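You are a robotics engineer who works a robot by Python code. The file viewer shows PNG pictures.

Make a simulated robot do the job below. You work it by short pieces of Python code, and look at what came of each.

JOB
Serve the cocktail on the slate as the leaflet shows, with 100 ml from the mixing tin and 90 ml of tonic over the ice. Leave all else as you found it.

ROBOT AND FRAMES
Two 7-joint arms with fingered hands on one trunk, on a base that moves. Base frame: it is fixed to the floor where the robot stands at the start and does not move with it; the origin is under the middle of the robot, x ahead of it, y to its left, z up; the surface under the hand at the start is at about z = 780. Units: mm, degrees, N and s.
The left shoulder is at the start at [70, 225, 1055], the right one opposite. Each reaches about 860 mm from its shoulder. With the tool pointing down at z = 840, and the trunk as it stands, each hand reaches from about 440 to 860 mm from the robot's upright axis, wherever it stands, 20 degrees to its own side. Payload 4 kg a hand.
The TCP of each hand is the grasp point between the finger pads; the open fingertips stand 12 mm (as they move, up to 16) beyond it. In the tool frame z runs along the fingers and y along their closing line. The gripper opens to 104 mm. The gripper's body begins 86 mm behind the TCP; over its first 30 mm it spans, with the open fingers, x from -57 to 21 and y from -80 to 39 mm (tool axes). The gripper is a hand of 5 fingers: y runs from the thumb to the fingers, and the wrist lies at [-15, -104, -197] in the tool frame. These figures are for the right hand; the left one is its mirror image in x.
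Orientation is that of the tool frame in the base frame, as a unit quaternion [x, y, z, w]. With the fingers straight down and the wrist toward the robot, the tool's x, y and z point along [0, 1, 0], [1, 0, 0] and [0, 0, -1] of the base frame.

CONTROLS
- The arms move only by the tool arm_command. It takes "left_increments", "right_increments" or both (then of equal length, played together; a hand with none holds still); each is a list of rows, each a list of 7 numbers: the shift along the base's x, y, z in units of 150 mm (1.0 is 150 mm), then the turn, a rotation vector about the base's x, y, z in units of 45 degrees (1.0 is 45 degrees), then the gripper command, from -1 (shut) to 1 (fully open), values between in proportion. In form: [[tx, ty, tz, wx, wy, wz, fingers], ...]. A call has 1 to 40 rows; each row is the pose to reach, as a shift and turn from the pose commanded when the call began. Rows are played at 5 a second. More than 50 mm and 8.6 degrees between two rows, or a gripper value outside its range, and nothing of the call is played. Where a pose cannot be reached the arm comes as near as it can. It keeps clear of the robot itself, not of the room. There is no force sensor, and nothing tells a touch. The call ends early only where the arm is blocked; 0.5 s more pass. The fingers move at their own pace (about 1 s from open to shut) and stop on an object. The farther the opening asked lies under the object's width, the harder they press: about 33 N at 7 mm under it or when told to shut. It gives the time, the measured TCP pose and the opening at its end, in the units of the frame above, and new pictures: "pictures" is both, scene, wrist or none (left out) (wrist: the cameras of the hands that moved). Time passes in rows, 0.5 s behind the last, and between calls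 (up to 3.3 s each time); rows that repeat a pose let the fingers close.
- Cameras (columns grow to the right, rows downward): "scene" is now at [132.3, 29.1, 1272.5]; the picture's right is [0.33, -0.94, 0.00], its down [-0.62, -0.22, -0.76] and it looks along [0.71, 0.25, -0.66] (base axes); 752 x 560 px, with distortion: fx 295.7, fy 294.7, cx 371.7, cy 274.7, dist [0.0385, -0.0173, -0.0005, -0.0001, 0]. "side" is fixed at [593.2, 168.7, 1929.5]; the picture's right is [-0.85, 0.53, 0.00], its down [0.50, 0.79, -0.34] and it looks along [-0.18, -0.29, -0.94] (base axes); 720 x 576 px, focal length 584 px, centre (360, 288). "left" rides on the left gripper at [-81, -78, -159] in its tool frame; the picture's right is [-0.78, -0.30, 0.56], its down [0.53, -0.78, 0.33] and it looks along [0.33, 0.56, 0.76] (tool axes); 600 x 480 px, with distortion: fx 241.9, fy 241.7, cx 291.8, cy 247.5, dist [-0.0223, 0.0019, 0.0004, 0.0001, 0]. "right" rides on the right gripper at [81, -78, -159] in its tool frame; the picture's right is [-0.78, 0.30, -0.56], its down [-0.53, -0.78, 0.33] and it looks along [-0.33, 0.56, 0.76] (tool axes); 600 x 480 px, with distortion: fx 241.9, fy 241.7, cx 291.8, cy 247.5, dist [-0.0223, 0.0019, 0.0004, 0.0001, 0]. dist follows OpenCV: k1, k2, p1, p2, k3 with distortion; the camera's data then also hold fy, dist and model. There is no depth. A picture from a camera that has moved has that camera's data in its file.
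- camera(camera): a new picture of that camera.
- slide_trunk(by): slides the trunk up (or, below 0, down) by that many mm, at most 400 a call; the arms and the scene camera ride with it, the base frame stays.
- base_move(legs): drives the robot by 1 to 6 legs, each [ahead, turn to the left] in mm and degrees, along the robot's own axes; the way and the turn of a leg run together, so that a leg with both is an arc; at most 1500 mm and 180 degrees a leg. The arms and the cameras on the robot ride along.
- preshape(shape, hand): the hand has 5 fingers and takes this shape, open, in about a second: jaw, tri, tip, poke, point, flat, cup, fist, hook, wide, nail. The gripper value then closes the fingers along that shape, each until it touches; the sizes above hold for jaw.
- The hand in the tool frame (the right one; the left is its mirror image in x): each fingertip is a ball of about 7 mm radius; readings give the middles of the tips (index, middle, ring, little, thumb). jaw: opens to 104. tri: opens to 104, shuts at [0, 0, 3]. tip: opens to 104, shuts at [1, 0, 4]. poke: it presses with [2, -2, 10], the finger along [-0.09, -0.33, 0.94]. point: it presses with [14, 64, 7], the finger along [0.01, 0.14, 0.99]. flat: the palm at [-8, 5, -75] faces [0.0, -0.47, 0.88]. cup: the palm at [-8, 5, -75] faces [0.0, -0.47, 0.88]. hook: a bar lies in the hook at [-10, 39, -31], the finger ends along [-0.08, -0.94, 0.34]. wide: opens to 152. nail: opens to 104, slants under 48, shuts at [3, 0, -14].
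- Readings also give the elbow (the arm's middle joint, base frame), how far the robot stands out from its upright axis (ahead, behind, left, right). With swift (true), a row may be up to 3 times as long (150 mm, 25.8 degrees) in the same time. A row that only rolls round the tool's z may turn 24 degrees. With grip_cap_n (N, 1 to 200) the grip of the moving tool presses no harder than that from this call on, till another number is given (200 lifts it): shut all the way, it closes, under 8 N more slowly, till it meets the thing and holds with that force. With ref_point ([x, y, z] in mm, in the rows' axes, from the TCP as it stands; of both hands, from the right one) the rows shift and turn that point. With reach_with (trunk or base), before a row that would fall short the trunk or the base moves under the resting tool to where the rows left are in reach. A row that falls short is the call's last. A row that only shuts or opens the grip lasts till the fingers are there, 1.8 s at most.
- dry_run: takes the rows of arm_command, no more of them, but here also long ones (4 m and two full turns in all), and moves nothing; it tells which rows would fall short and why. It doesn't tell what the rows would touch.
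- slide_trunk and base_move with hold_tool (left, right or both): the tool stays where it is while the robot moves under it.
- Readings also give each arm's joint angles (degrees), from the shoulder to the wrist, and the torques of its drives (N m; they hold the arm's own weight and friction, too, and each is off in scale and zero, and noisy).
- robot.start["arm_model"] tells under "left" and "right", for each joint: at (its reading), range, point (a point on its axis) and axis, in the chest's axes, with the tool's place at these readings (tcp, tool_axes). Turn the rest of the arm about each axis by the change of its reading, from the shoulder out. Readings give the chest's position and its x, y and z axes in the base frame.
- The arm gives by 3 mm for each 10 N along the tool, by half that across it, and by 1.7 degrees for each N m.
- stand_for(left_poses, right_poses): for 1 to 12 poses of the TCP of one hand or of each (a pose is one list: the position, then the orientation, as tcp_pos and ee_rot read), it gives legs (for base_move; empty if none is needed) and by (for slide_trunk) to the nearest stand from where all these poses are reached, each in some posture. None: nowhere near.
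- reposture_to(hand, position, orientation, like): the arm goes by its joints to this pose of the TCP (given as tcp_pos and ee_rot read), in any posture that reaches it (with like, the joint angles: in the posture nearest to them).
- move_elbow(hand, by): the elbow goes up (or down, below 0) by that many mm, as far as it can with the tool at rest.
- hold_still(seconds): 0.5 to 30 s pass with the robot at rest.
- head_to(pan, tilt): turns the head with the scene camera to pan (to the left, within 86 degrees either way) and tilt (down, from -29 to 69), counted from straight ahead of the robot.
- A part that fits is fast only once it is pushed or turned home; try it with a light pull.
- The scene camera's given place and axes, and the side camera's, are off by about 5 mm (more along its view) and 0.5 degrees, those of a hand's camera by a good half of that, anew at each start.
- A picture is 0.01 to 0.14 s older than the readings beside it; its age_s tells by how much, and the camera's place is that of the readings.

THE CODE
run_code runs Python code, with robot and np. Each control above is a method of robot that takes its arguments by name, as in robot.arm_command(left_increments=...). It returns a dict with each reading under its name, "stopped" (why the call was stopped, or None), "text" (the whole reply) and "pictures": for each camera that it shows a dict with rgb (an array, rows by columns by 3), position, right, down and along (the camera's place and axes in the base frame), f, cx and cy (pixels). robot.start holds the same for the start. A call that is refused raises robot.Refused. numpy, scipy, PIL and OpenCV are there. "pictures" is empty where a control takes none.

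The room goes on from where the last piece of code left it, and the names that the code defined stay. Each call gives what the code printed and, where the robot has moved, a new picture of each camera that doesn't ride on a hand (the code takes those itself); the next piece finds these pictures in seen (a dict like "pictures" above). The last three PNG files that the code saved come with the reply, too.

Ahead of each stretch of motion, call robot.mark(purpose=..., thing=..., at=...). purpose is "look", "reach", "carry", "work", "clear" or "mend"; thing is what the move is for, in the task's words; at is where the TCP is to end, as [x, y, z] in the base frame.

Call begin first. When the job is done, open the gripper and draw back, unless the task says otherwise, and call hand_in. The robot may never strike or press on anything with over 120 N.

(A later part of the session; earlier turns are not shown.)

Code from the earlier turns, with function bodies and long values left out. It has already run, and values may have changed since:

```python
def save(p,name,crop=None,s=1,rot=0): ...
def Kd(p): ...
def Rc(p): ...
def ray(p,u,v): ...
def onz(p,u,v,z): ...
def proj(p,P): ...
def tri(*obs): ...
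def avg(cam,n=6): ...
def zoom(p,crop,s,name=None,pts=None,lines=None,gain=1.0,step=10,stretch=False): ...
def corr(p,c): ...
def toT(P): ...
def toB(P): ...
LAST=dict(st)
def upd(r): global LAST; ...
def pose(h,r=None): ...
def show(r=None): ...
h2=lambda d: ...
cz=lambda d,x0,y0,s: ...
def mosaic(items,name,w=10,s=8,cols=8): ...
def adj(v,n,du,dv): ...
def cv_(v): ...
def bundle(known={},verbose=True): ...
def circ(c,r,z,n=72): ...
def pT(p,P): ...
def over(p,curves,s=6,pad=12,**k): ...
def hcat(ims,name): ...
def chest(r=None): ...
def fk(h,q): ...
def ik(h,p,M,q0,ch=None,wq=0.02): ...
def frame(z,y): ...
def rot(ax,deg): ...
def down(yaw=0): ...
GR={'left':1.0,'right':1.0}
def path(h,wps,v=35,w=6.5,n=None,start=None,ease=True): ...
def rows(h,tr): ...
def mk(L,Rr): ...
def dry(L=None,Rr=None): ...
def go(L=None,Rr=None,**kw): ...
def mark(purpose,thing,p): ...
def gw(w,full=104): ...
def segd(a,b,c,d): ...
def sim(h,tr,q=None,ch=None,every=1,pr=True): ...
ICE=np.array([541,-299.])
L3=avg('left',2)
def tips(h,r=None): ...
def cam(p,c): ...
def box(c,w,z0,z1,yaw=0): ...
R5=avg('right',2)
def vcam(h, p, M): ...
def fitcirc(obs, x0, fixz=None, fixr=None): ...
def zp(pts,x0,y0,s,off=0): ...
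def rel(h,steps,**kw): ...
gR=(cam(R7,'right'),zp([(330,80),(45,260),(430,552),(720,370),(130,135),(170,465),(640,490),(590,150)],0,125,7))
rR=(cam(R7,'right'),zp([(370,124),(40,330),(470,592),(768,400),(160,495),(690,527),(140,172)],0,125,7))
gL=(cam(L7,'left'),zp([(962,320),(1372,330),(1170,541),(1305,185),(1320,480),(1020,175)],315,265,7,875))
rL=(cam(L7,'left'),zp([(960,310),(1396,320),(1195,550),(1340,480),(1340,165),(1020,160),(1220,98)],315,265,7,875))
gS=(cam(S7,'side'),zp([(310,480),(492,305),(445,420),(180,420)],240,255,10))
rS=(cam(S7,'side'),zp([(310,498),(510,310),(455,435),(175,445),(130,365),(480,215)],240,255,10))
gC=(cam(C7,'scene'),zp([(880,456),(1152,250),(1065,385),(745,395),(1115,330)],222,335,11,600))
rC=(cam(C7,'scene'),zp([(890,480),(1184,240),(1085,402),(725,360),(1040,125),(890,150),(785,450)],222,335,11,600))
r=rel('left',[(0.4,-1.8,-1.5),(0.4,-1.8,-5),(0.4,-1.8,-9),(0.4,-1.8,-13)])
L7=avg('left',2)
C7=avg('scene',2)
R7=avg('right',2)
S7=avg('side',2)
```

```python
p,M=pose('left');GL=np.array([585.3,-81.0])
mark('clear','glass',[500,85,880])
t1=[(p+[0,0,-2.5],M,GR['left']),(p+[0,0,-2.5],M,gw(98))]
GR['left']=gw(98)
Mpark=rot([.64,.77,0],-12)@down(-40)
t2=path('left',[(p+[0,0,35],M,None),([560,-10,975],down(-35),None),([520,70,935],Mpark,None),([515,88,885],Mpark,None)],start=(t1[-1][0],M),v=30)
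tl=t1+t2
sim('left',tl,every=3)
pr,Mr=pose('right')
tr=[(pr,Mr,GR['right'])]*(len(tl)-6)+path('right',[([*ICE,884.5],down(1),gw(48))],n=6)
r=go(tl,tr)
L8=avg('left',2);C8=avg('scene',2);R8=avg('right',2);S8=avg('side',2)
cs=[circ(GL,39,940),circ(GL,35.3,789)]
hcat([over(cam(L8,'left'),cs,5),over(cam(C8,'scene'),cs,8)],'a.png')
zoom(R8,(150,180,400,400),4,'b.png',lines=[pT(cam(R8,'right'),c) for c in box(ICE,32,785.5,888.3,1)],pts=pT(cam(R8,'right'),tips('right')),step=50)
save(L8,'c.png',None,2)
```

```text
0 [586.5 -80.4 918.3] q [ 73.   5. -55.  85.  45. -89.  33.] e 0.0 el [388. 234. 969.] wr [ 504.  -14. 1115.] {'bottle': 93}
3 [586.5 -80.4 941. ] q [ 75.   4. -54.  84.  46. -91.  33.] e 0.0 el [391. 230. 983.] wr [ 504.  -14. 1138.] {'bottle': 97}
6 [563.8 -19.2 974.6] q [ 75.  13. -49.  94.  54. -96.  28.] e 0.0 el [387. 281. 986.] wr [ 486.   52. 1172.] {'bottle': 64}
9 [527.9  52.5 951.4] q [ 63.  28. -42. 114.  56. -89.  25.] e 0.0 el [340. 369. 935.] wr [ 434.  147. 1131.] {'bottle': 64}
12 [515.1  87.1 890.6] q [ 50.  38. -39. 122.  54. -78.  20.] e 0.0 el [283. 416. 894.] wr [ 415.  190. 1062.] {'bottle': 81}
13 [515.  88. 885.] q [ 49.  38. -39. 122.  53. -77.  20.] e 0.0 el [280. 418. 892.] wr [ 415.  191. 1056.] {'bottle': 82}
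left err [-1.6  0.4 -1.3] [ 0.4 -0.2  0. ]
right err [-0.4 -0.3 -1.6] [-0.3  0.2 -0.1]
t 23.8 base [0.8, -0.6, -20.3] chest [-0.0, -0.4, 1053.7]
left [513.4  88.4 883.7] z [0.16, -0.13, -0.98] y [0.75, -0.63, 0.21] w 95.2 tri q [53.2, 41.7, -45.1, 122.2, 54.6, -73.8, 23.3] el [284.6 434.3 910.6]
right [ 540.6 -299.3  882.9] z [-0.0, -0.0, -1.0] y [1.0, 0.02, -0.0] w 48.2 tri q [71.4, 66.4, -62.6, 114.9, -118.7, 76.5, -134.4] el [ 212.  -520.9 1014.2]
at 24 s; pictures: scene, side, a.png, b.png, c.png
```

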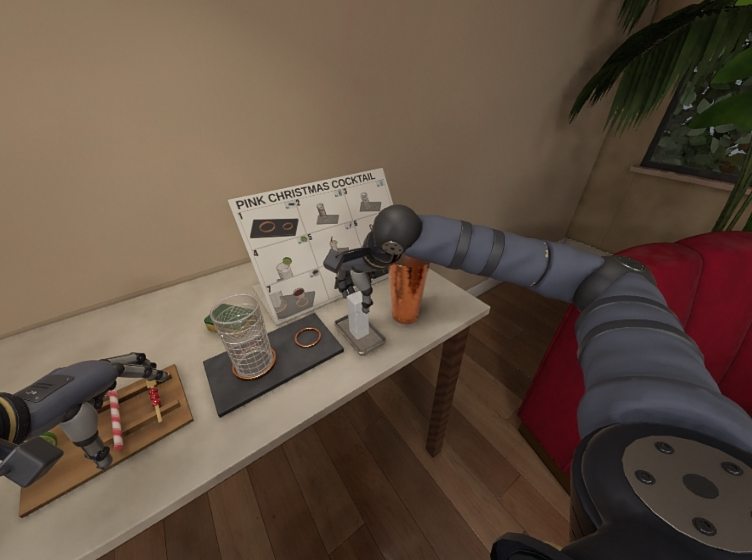

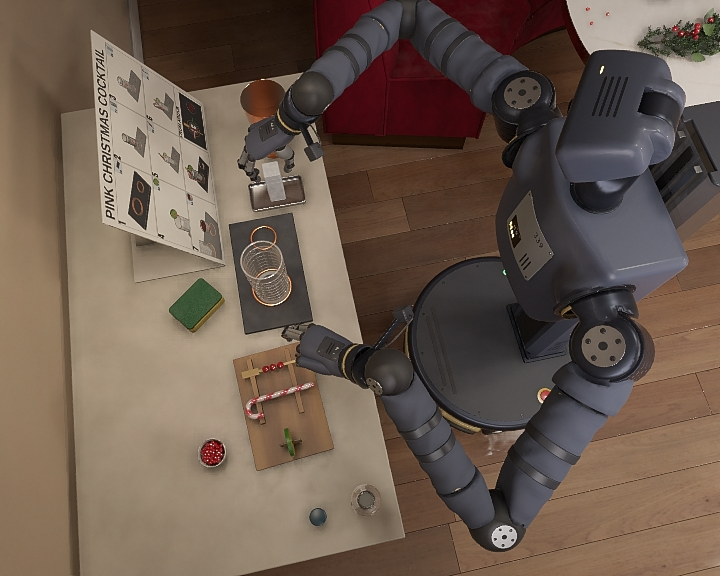

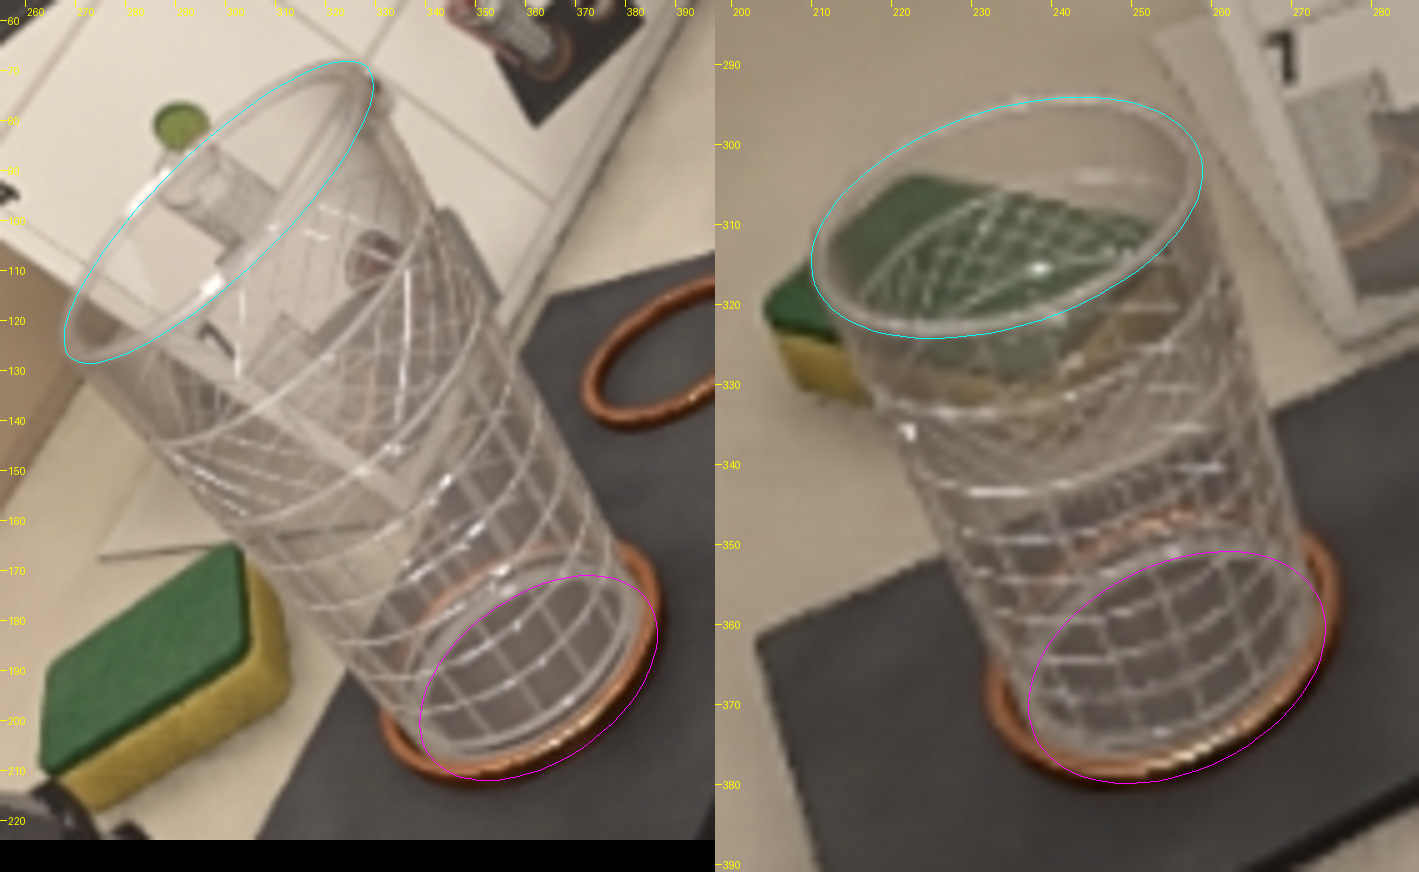

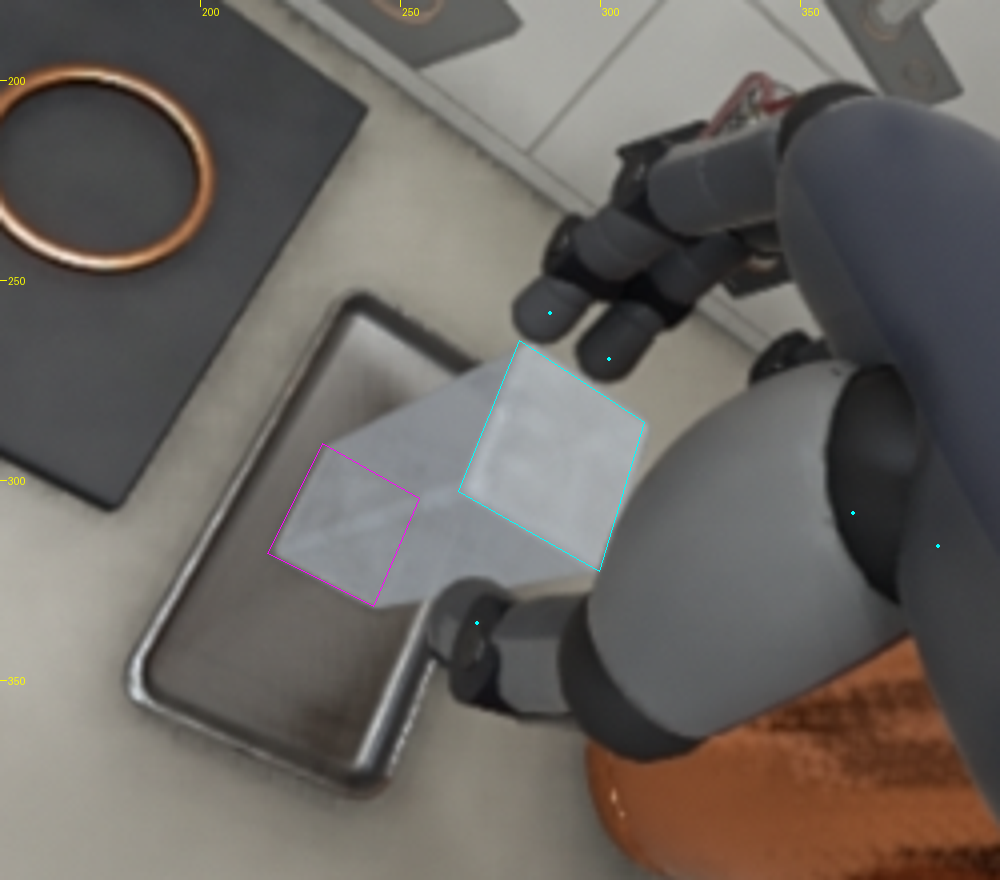

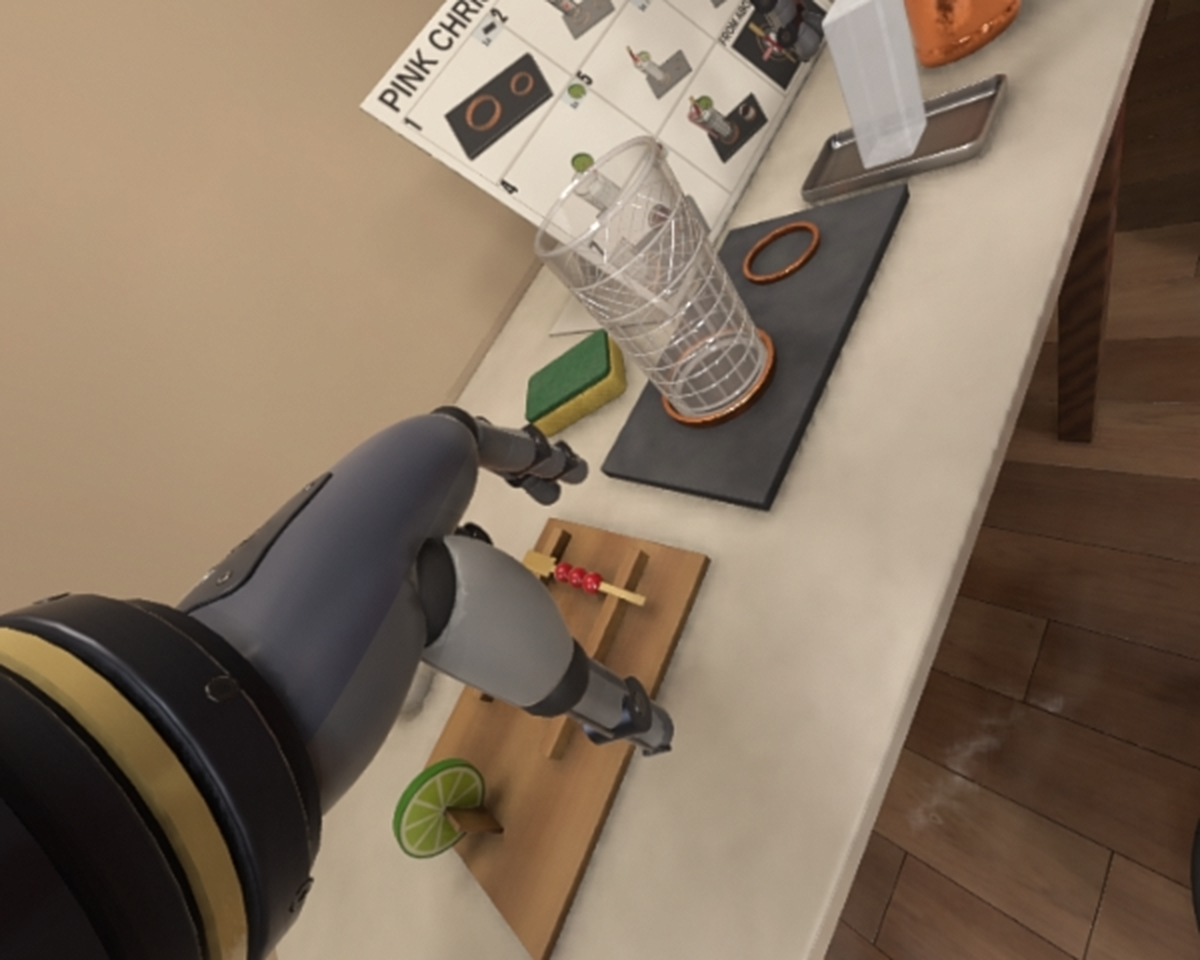

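```python
mark('carry','ice',[*GL,940])
r=rel('right',[(0.3,0.3,1,gw(40)),(0.3,0.3,1,gw(22)),(0.3,0.3,1,gw(22)),(0.3,0.3,4,gw(22)),(0.3,0.3,14,gw(22)),(0.3,0.3,26,gw(22))],grip_cap_n=25)
print(r['right_fingertips'])
L9=avg('left',2);C9=avg('scene',2);R9=avg('right',2);S9=avg('side',2)
p,M=pose('right');dz=p[2]-883.9
zoom(R9,(150,180,400,400),4,'b.png',lines=[pT(cam(R9,'right'),c) for c in box(p[:2],32,785.5+dz,888.3+dz,1)],pts=pT(cam(R9,'right'),tips('right')),step=50)
zoom(C9,(315,240,400,360),9,'a.png',lines=[pT(cam(C9,'scene'),c) for c in box(p[:2],32,785.5+dz,888.3+dz,1)],pts=pT(cam(C9,'scene'),tips('right')))
```

```text
t 26.0 base [0.8, -0.6, -20.3] chest [0.1, -0.5, 1053.7]
left [513.4  88.1 883.9] z [0.16, -0.13, -0.98] y [0.75, -0.63, 0.21] w 95.2 tri q [53.3, 41.6, -45.1, 122.2, 54.6, -73.9, 23.4] el [284.6 434.3 910.6]
right [ 540.6 -298.9  910.8] z [-0.0, -0.0, -1.0] y [1.0, 0.02, -0.0] w 27.8 tri q [74.4, 65.7, -60.9, 114.3, -116.0, 79.9, -135.5] el [ 220.5 -518.5 1021.9]
[[7.7, 22.3, 3.4], [-8.4, 22.3, 2.5], [-24.9, -4.4, -65.6], [-37.5, -5.2, -70.7], [-0.9, -21.2, 2.2]]
at 26 s; pictures: scene, side, b.png, a.png
```

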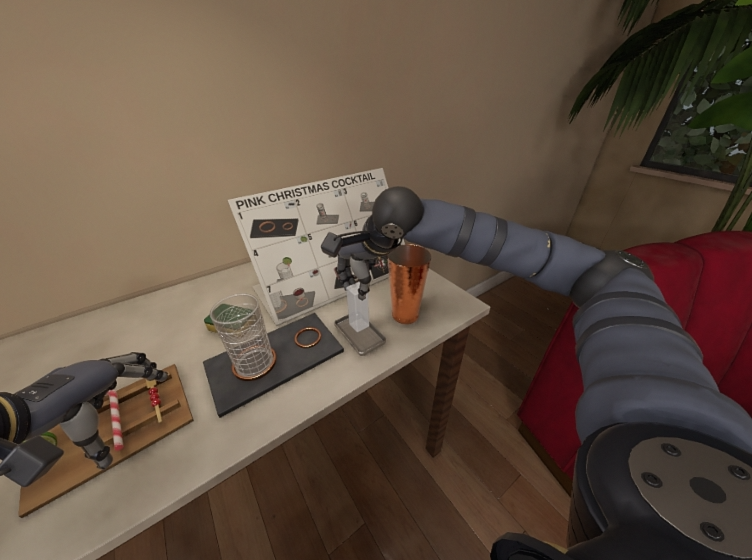

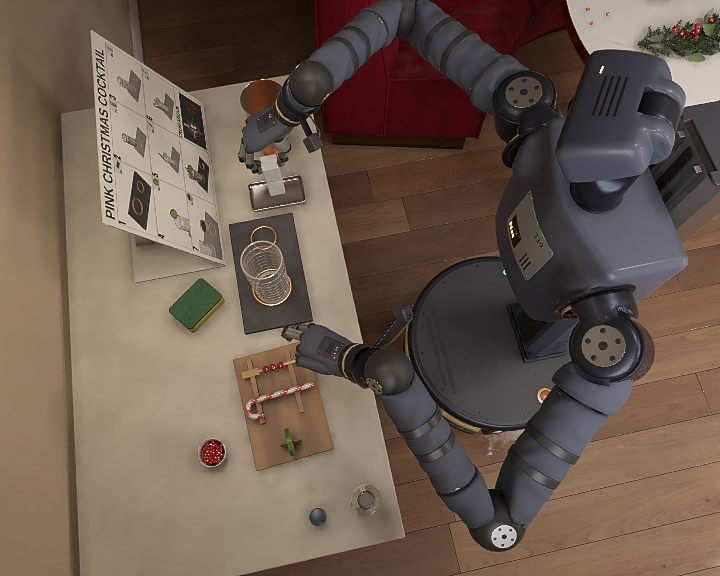

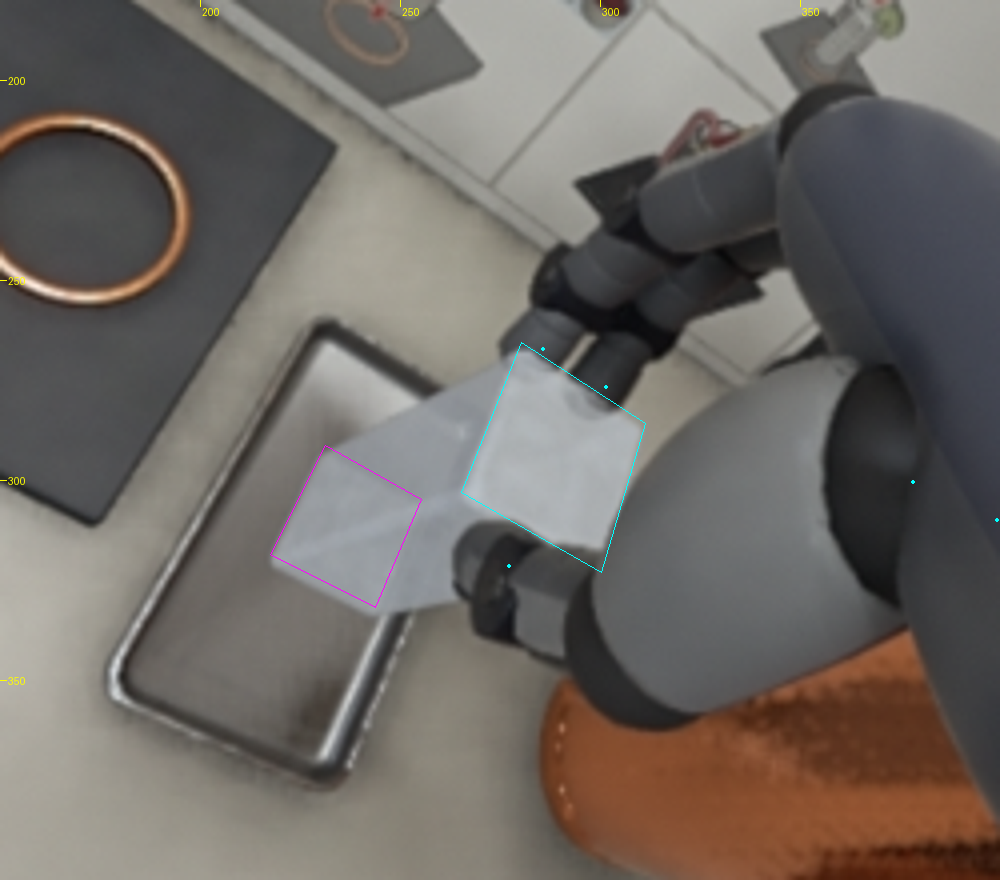

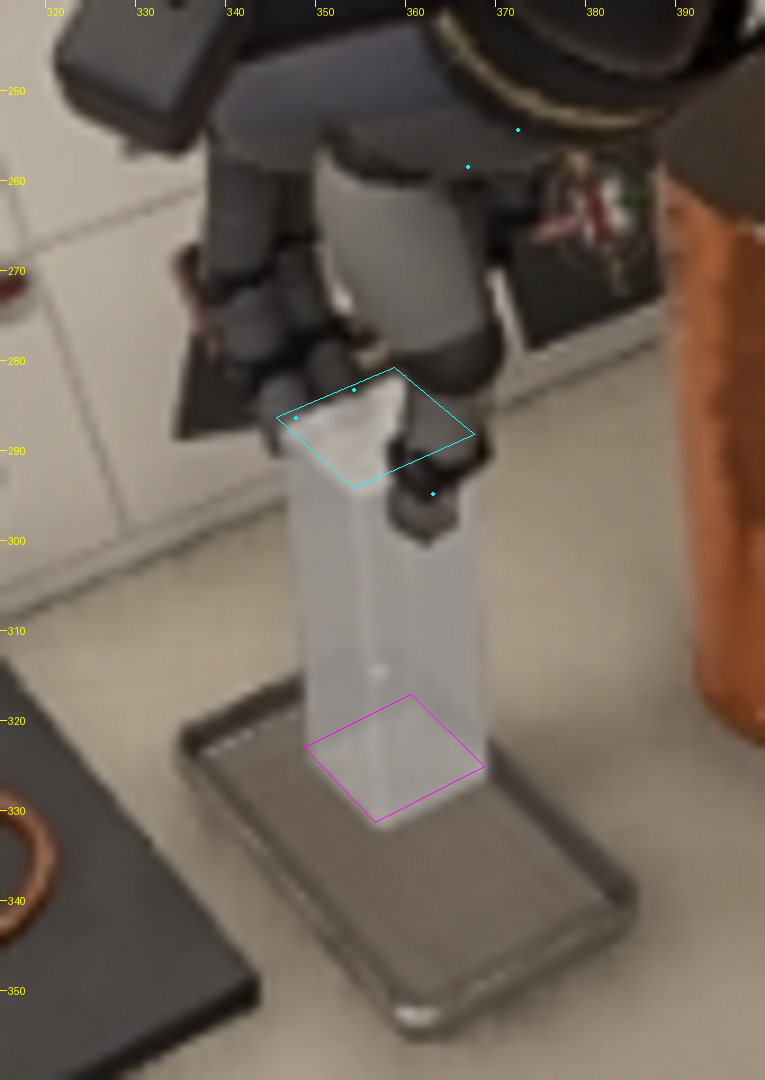

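```python
tr=path('right',[([545,-280,985],down(1),None),([570,-170,1062],down(1),None),([GL[0],GL[1]-3,1058],down(1),None),([GL[0],GL[1],1025],down(1),None),([*GL,950],down(1),None)],v=30)
print(np.array([t[0] for t in tr]))
r=go(None,tr)
L9=avg('left',2);C9=avg('scene',2);R9=avg('right',2);S9=avg('side',2)
p,M=pose('right');dz=p[2]-884.5
cs=[circ(GL,39,940.5),circ(GL,36.3,940.5)]+box(p[:2],32,785.5+dz,888.3+dz,1)
zoom(L9,(235,0,400,220),5,'a.png',lines=[pT(cam(L9,'left'),c) for c in cs],pts=pT(cam(L9,'left'),tips('right')))
zoom(R9,(180,180,400,400),4,'b.png',lines=[pT(cam(R9,'right'),c) for c in cs],pts=pT(cam(R9,'right'),tips('right')),step=50)
hcat([zoom(C9,(190,250,290,390),7,pts=pT(cam(C9,'scene'),tips('right'))),zoom(S9,(215,200,315,320),8,pts=pT(cam(S9,'side'),tips('right')))],'c.png')
```

```text
[[ 540.7 -298.5  916.9]
 [ 541.2 -296.2  935. ]
 [ 543.  -288.5  964.5]
 [ 545.9 -276.1  992.1]
 [ 550.4 -257.3 1015.7]
 [ 555.7 -234.8 1035.5]
 [ 561.5 -209.4 1051.3]
 [ 567.7 -181.2 1061. ]
 [ 573.6 -151.4 1061.9]
 [ 579.1 -121.4 1061.2]
 [ 584.3  -91.4 1059.5]
 [ 585.3  -81.3 1035.4]
 [ 585.3  -81.  1004.9]
 [ 585.3  -81.   974.4]
 [ 585.3  -81.   956.1]
 [ 585.3  -81.   950. ]]
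right err [ 1.9  1.4 -2.4] [ 0.1 -0.3  0. ]
t 29.6 base [0.8, -0.6, -20.3] chest [0.3, -0.3, 1053.7]
left [513.5  88.3 883.7] z [0.16, -0.13, -0.98] y [0.75, -0.63, 0.21] w 95.2 tri q [53.3, 41.6, -45.1, 122.2, 54.6, -73.9, 23.4] el [284.6 434.3 910.6]
right [587.2 -79.6 947.6] z [0.01, 0.0, -1.0] y [1.0, 0.02, 0.01] w 27.4 tri q [87.3, 29.1, -70.2, 100.6, -123.7, 93.5, -116.5] el [ 367.5 -368.9 1046.2]
at 30 s; pictures: scene, side, a.png, b.png, c.png
```

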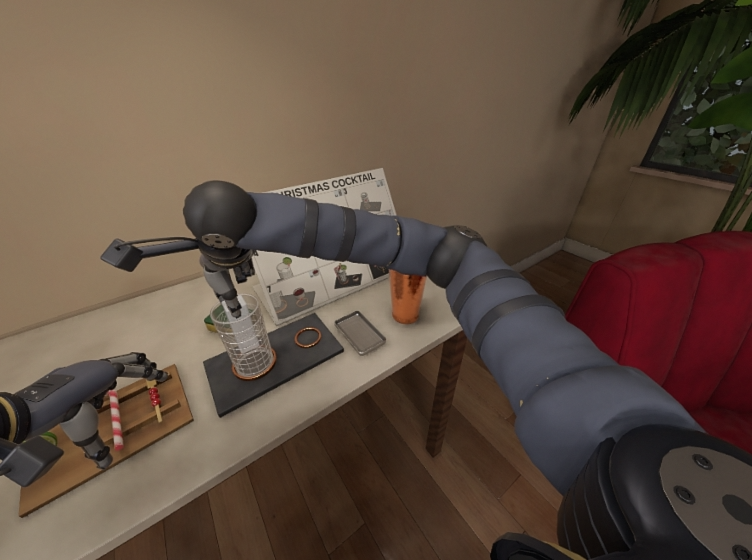

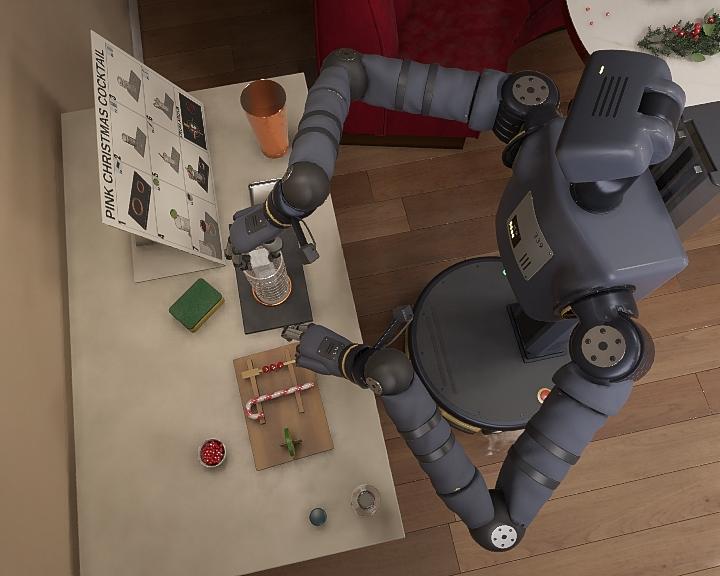

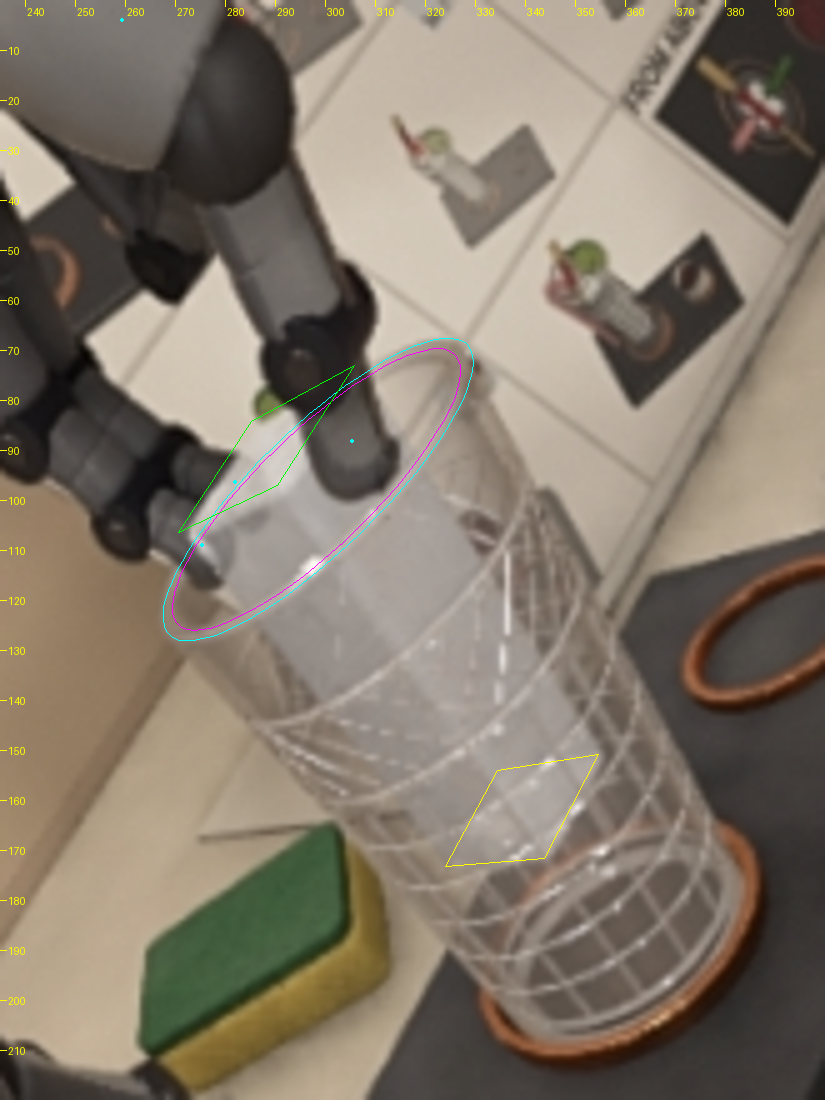

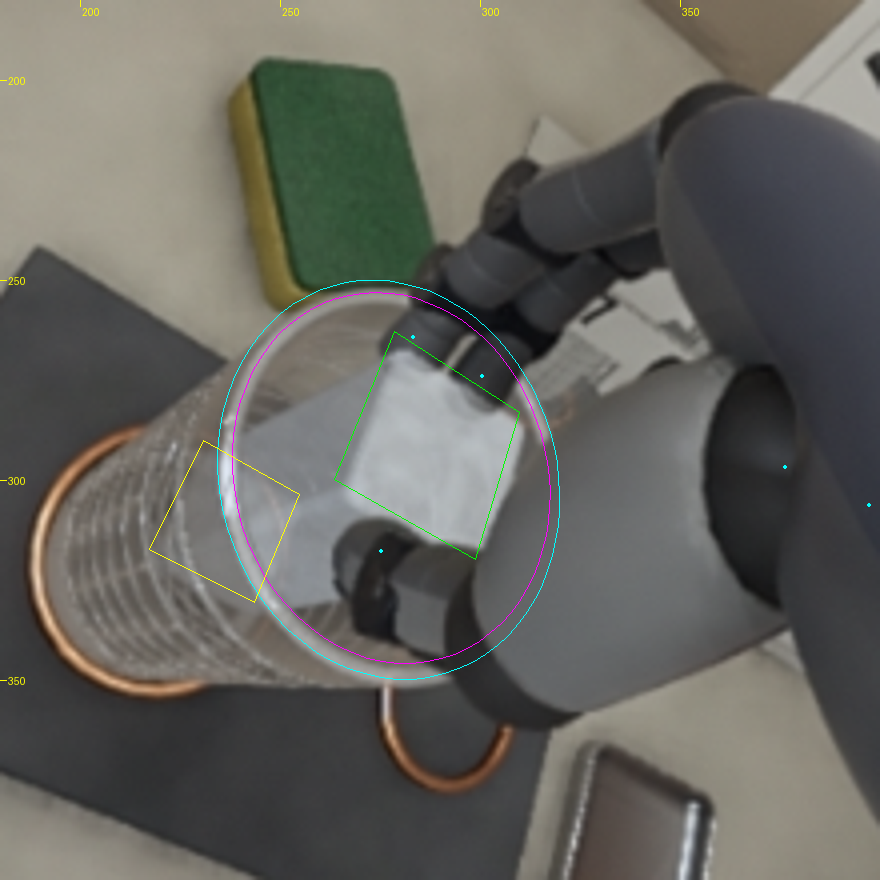

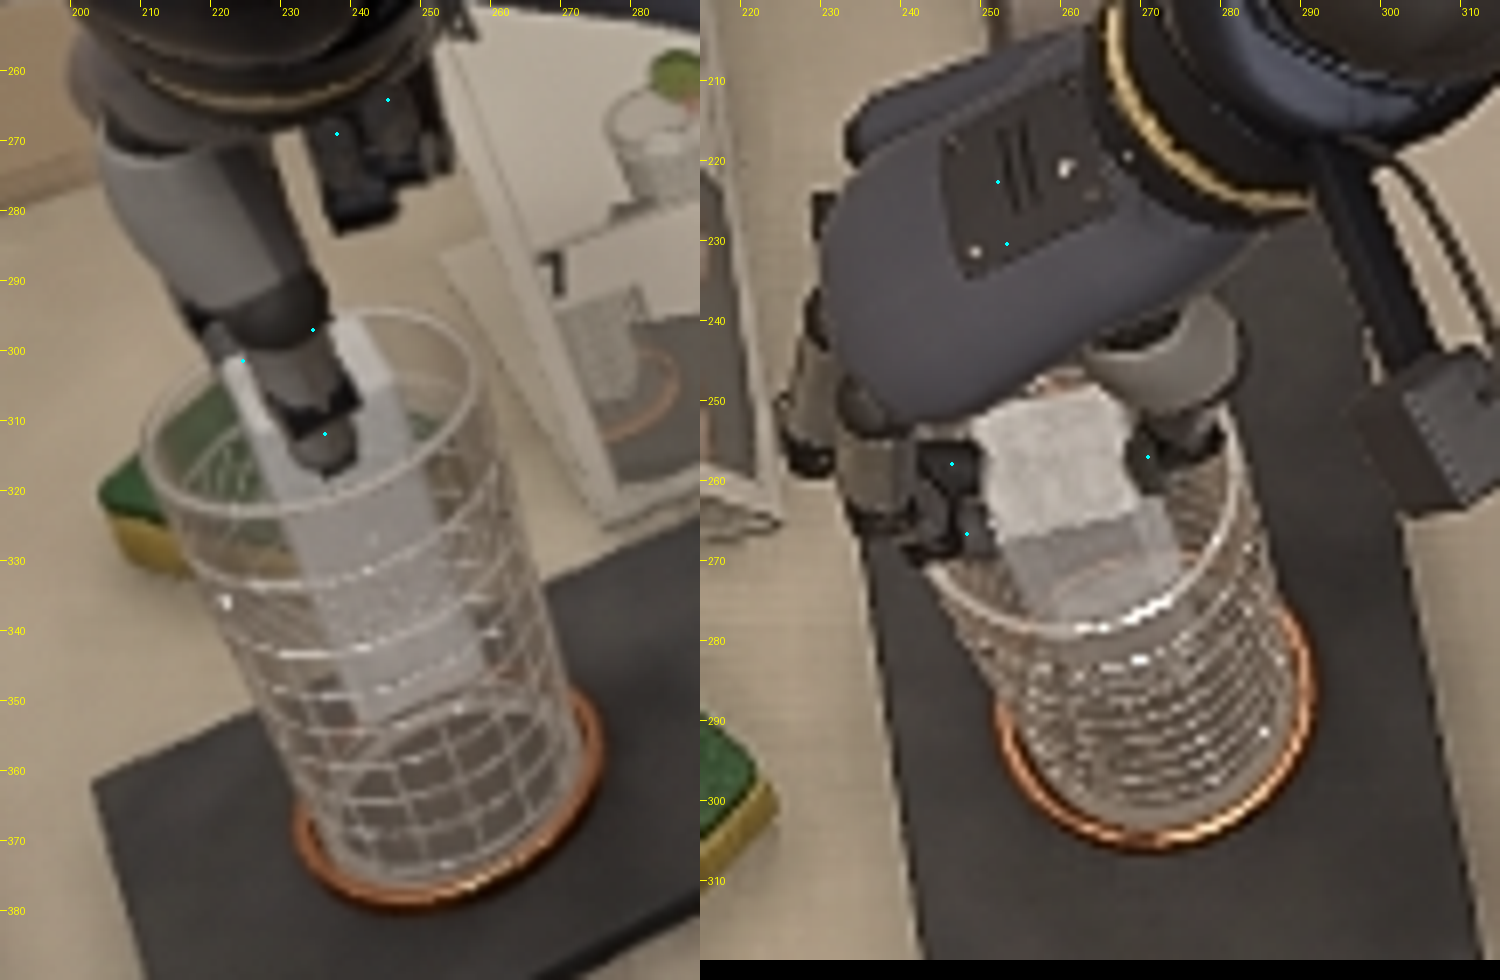

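```python
cL,cR,cC,cS=cam(L9,'left'),cam(R9,'right'),cam(C9,'scene'),cam(S9,'side')
p,M=pose('right')
for n,obs in dict(iDIP=[(cL,259,106),(cR,287,248)],iPIP=[(cL,238,90),(cR,306.25,230)],tIP=[(cL,292,74.4),(cR,273,327.5)],tMCP=[(cL,281,26),(cC,229,293)],
   iceNLb=[(cL,335.5,174),(cC,242,353.3)]).items():
    X,e=tri(*obs);print(n,toT(X),M.T@(toT(X)-p),e)
print(LAST['right_fingertips'])
# floor of the glass
cs=[circ(GL,32,z) for z in(795,800,805)]
hcat([zoom(L8,(322,150,395,220),11,lines=[pT(cam(L8,'left'),c) for c in cs]),zoom(L8,(322,150,395,220),11)],'a.png')
zoom(R5,(0,110,125,215),9,'b.png')
zoom(L3,(270,245,400,350),9,'c.png')
```

```text
iDIP [615.1 -62.  957.6] [17.1 28.3 -9.8] [0.6 0.6]
iPIP [621.7 -60.5 981. ] [ 18.5  35.  -33.2] [1.5 1.5]
tIP [553.8 -68.4 967.1] [ 11.9 -33.  -19.6] [2.8 2.8]
tMCP [550.9 -78.9 996. ] [  1.4 -36.  -48.6] [0.6 0.6]
iceNLb [583.3 -64.6 842.2] [ 15.   -4.2 105.4] [4.3 4.3]
[[8.9, 21.9, 3.8], [-8.4, 22.3, 2.5], [-24.9, -4.4, -65.6], [-37.5, -5.2, -70.7], [0.3, -21.4, 1.4]]
at 30 s; pictures: a.png, b.png, c.png
```

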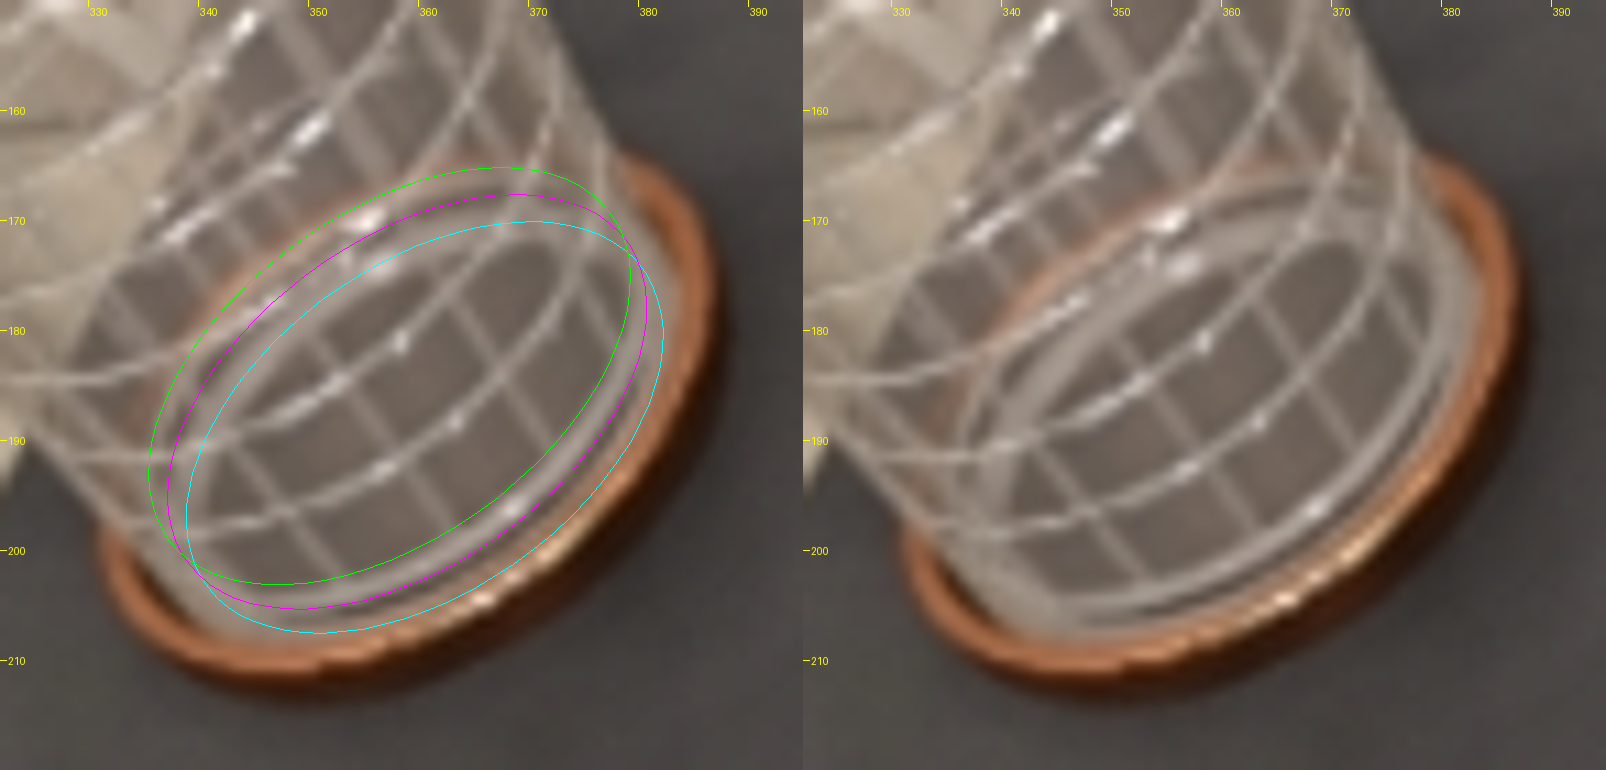

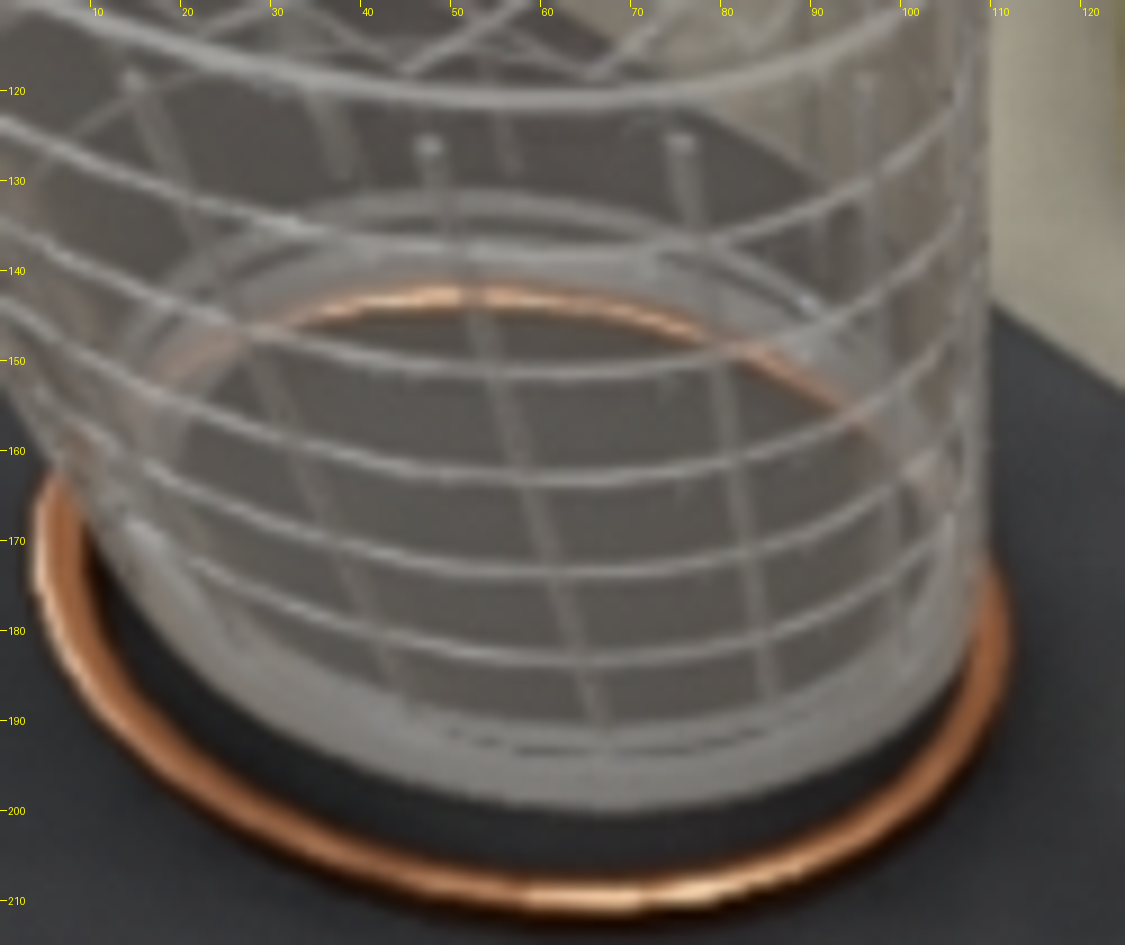

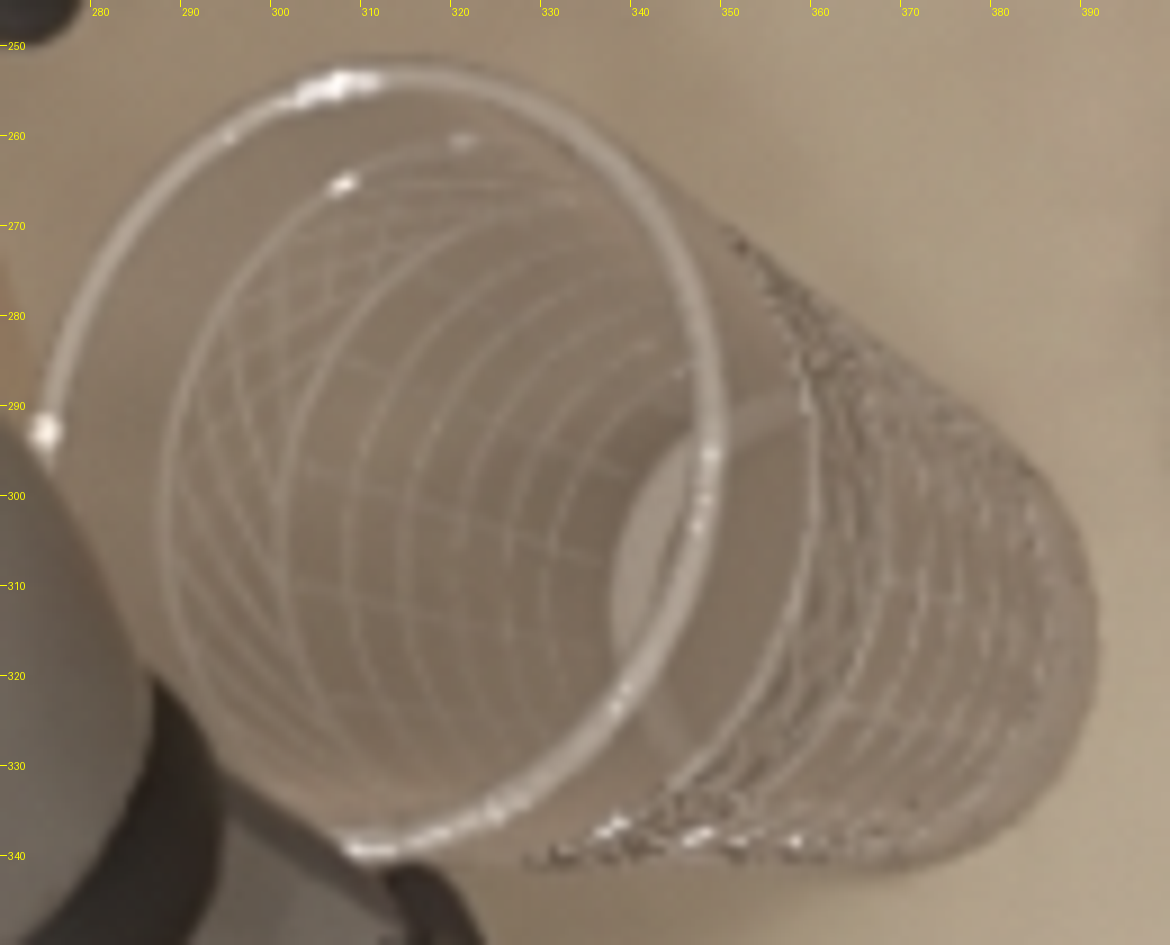

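```python
r=rel('right',[(-2.3,-1.5,-2),(-2.7,-1.7,-6),(-2.7,-1.7,-8.5)])
p,M=pose('right')
if np.linalg.norm(p[:2]-[584.7,-81.2])<2.2:
    mark('clear','ice',[*GL,975])
    r=rel('right',[(0,0,0,gw(34)),(0,0,0,gw(34)),(0,0,8,gw(34)),(0,0,22,gw(40)),(0,-3,35,gw(50))])
L10=avg('left',2);C10=avg('scene',2);R10=avg('right',2);S10=avg('side',2)
hcat([zoom(L10,(255,50,400,220),5),zoom(C10,(200,280,290,390),7)],'a.png')
hcat([zoom(R10,(150,220,350,400),4),zoom(S10,(225,220,305,320),7)],'b.png')
```

```text
t 30.5 base [0.8, -0.6, -20.3] chest [-0.5, 0.0, 1053.8]
left [512.5  88.9 883.5] z [0.16, -0.13, -0.98] y [0.75, -0.63, 0.21] w 95.2 tri q [53.3, 41.6, -45.1, 122.2, 54.6, -73.9, 23.4] el [284.6 434.3 910.6]
right [582.8 -80.6 944.3] z [0.01, 0.0, -1.0] y [1.0, 0.02, 0.01] w 26.9 tri q [86.6, 29.7, -70.5, 101.9, -124.4, 93.1, -115.8] el [ 367.9 -374.9 1043.4]
t 32.4 base [0.8, -0.6, -20.3] chest [0.4, 0.3, 1048.7]
left [513.   88.8 883.3] z [0.16, -0.13, -0.98] y [0.75, -0.63, 0.21] w 95.2 tri q [53.9, 41.5, -44.9, 122.2, 55.1, -74.4, 23.5] el [287.6 431.6 906.5]
right [583.7 -84.7 975.2] z [0.0, 0.0, -1.0] y [1.0, 0.02, 0.0] w 50.1 tri q [90.3, 29.0, -68.3, 99.6, -120.8, 95.9, -118.1] el [ 368.2 -367.4 1059.5]
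at 32 s; pictures: scene, side, a.png, b.png
```

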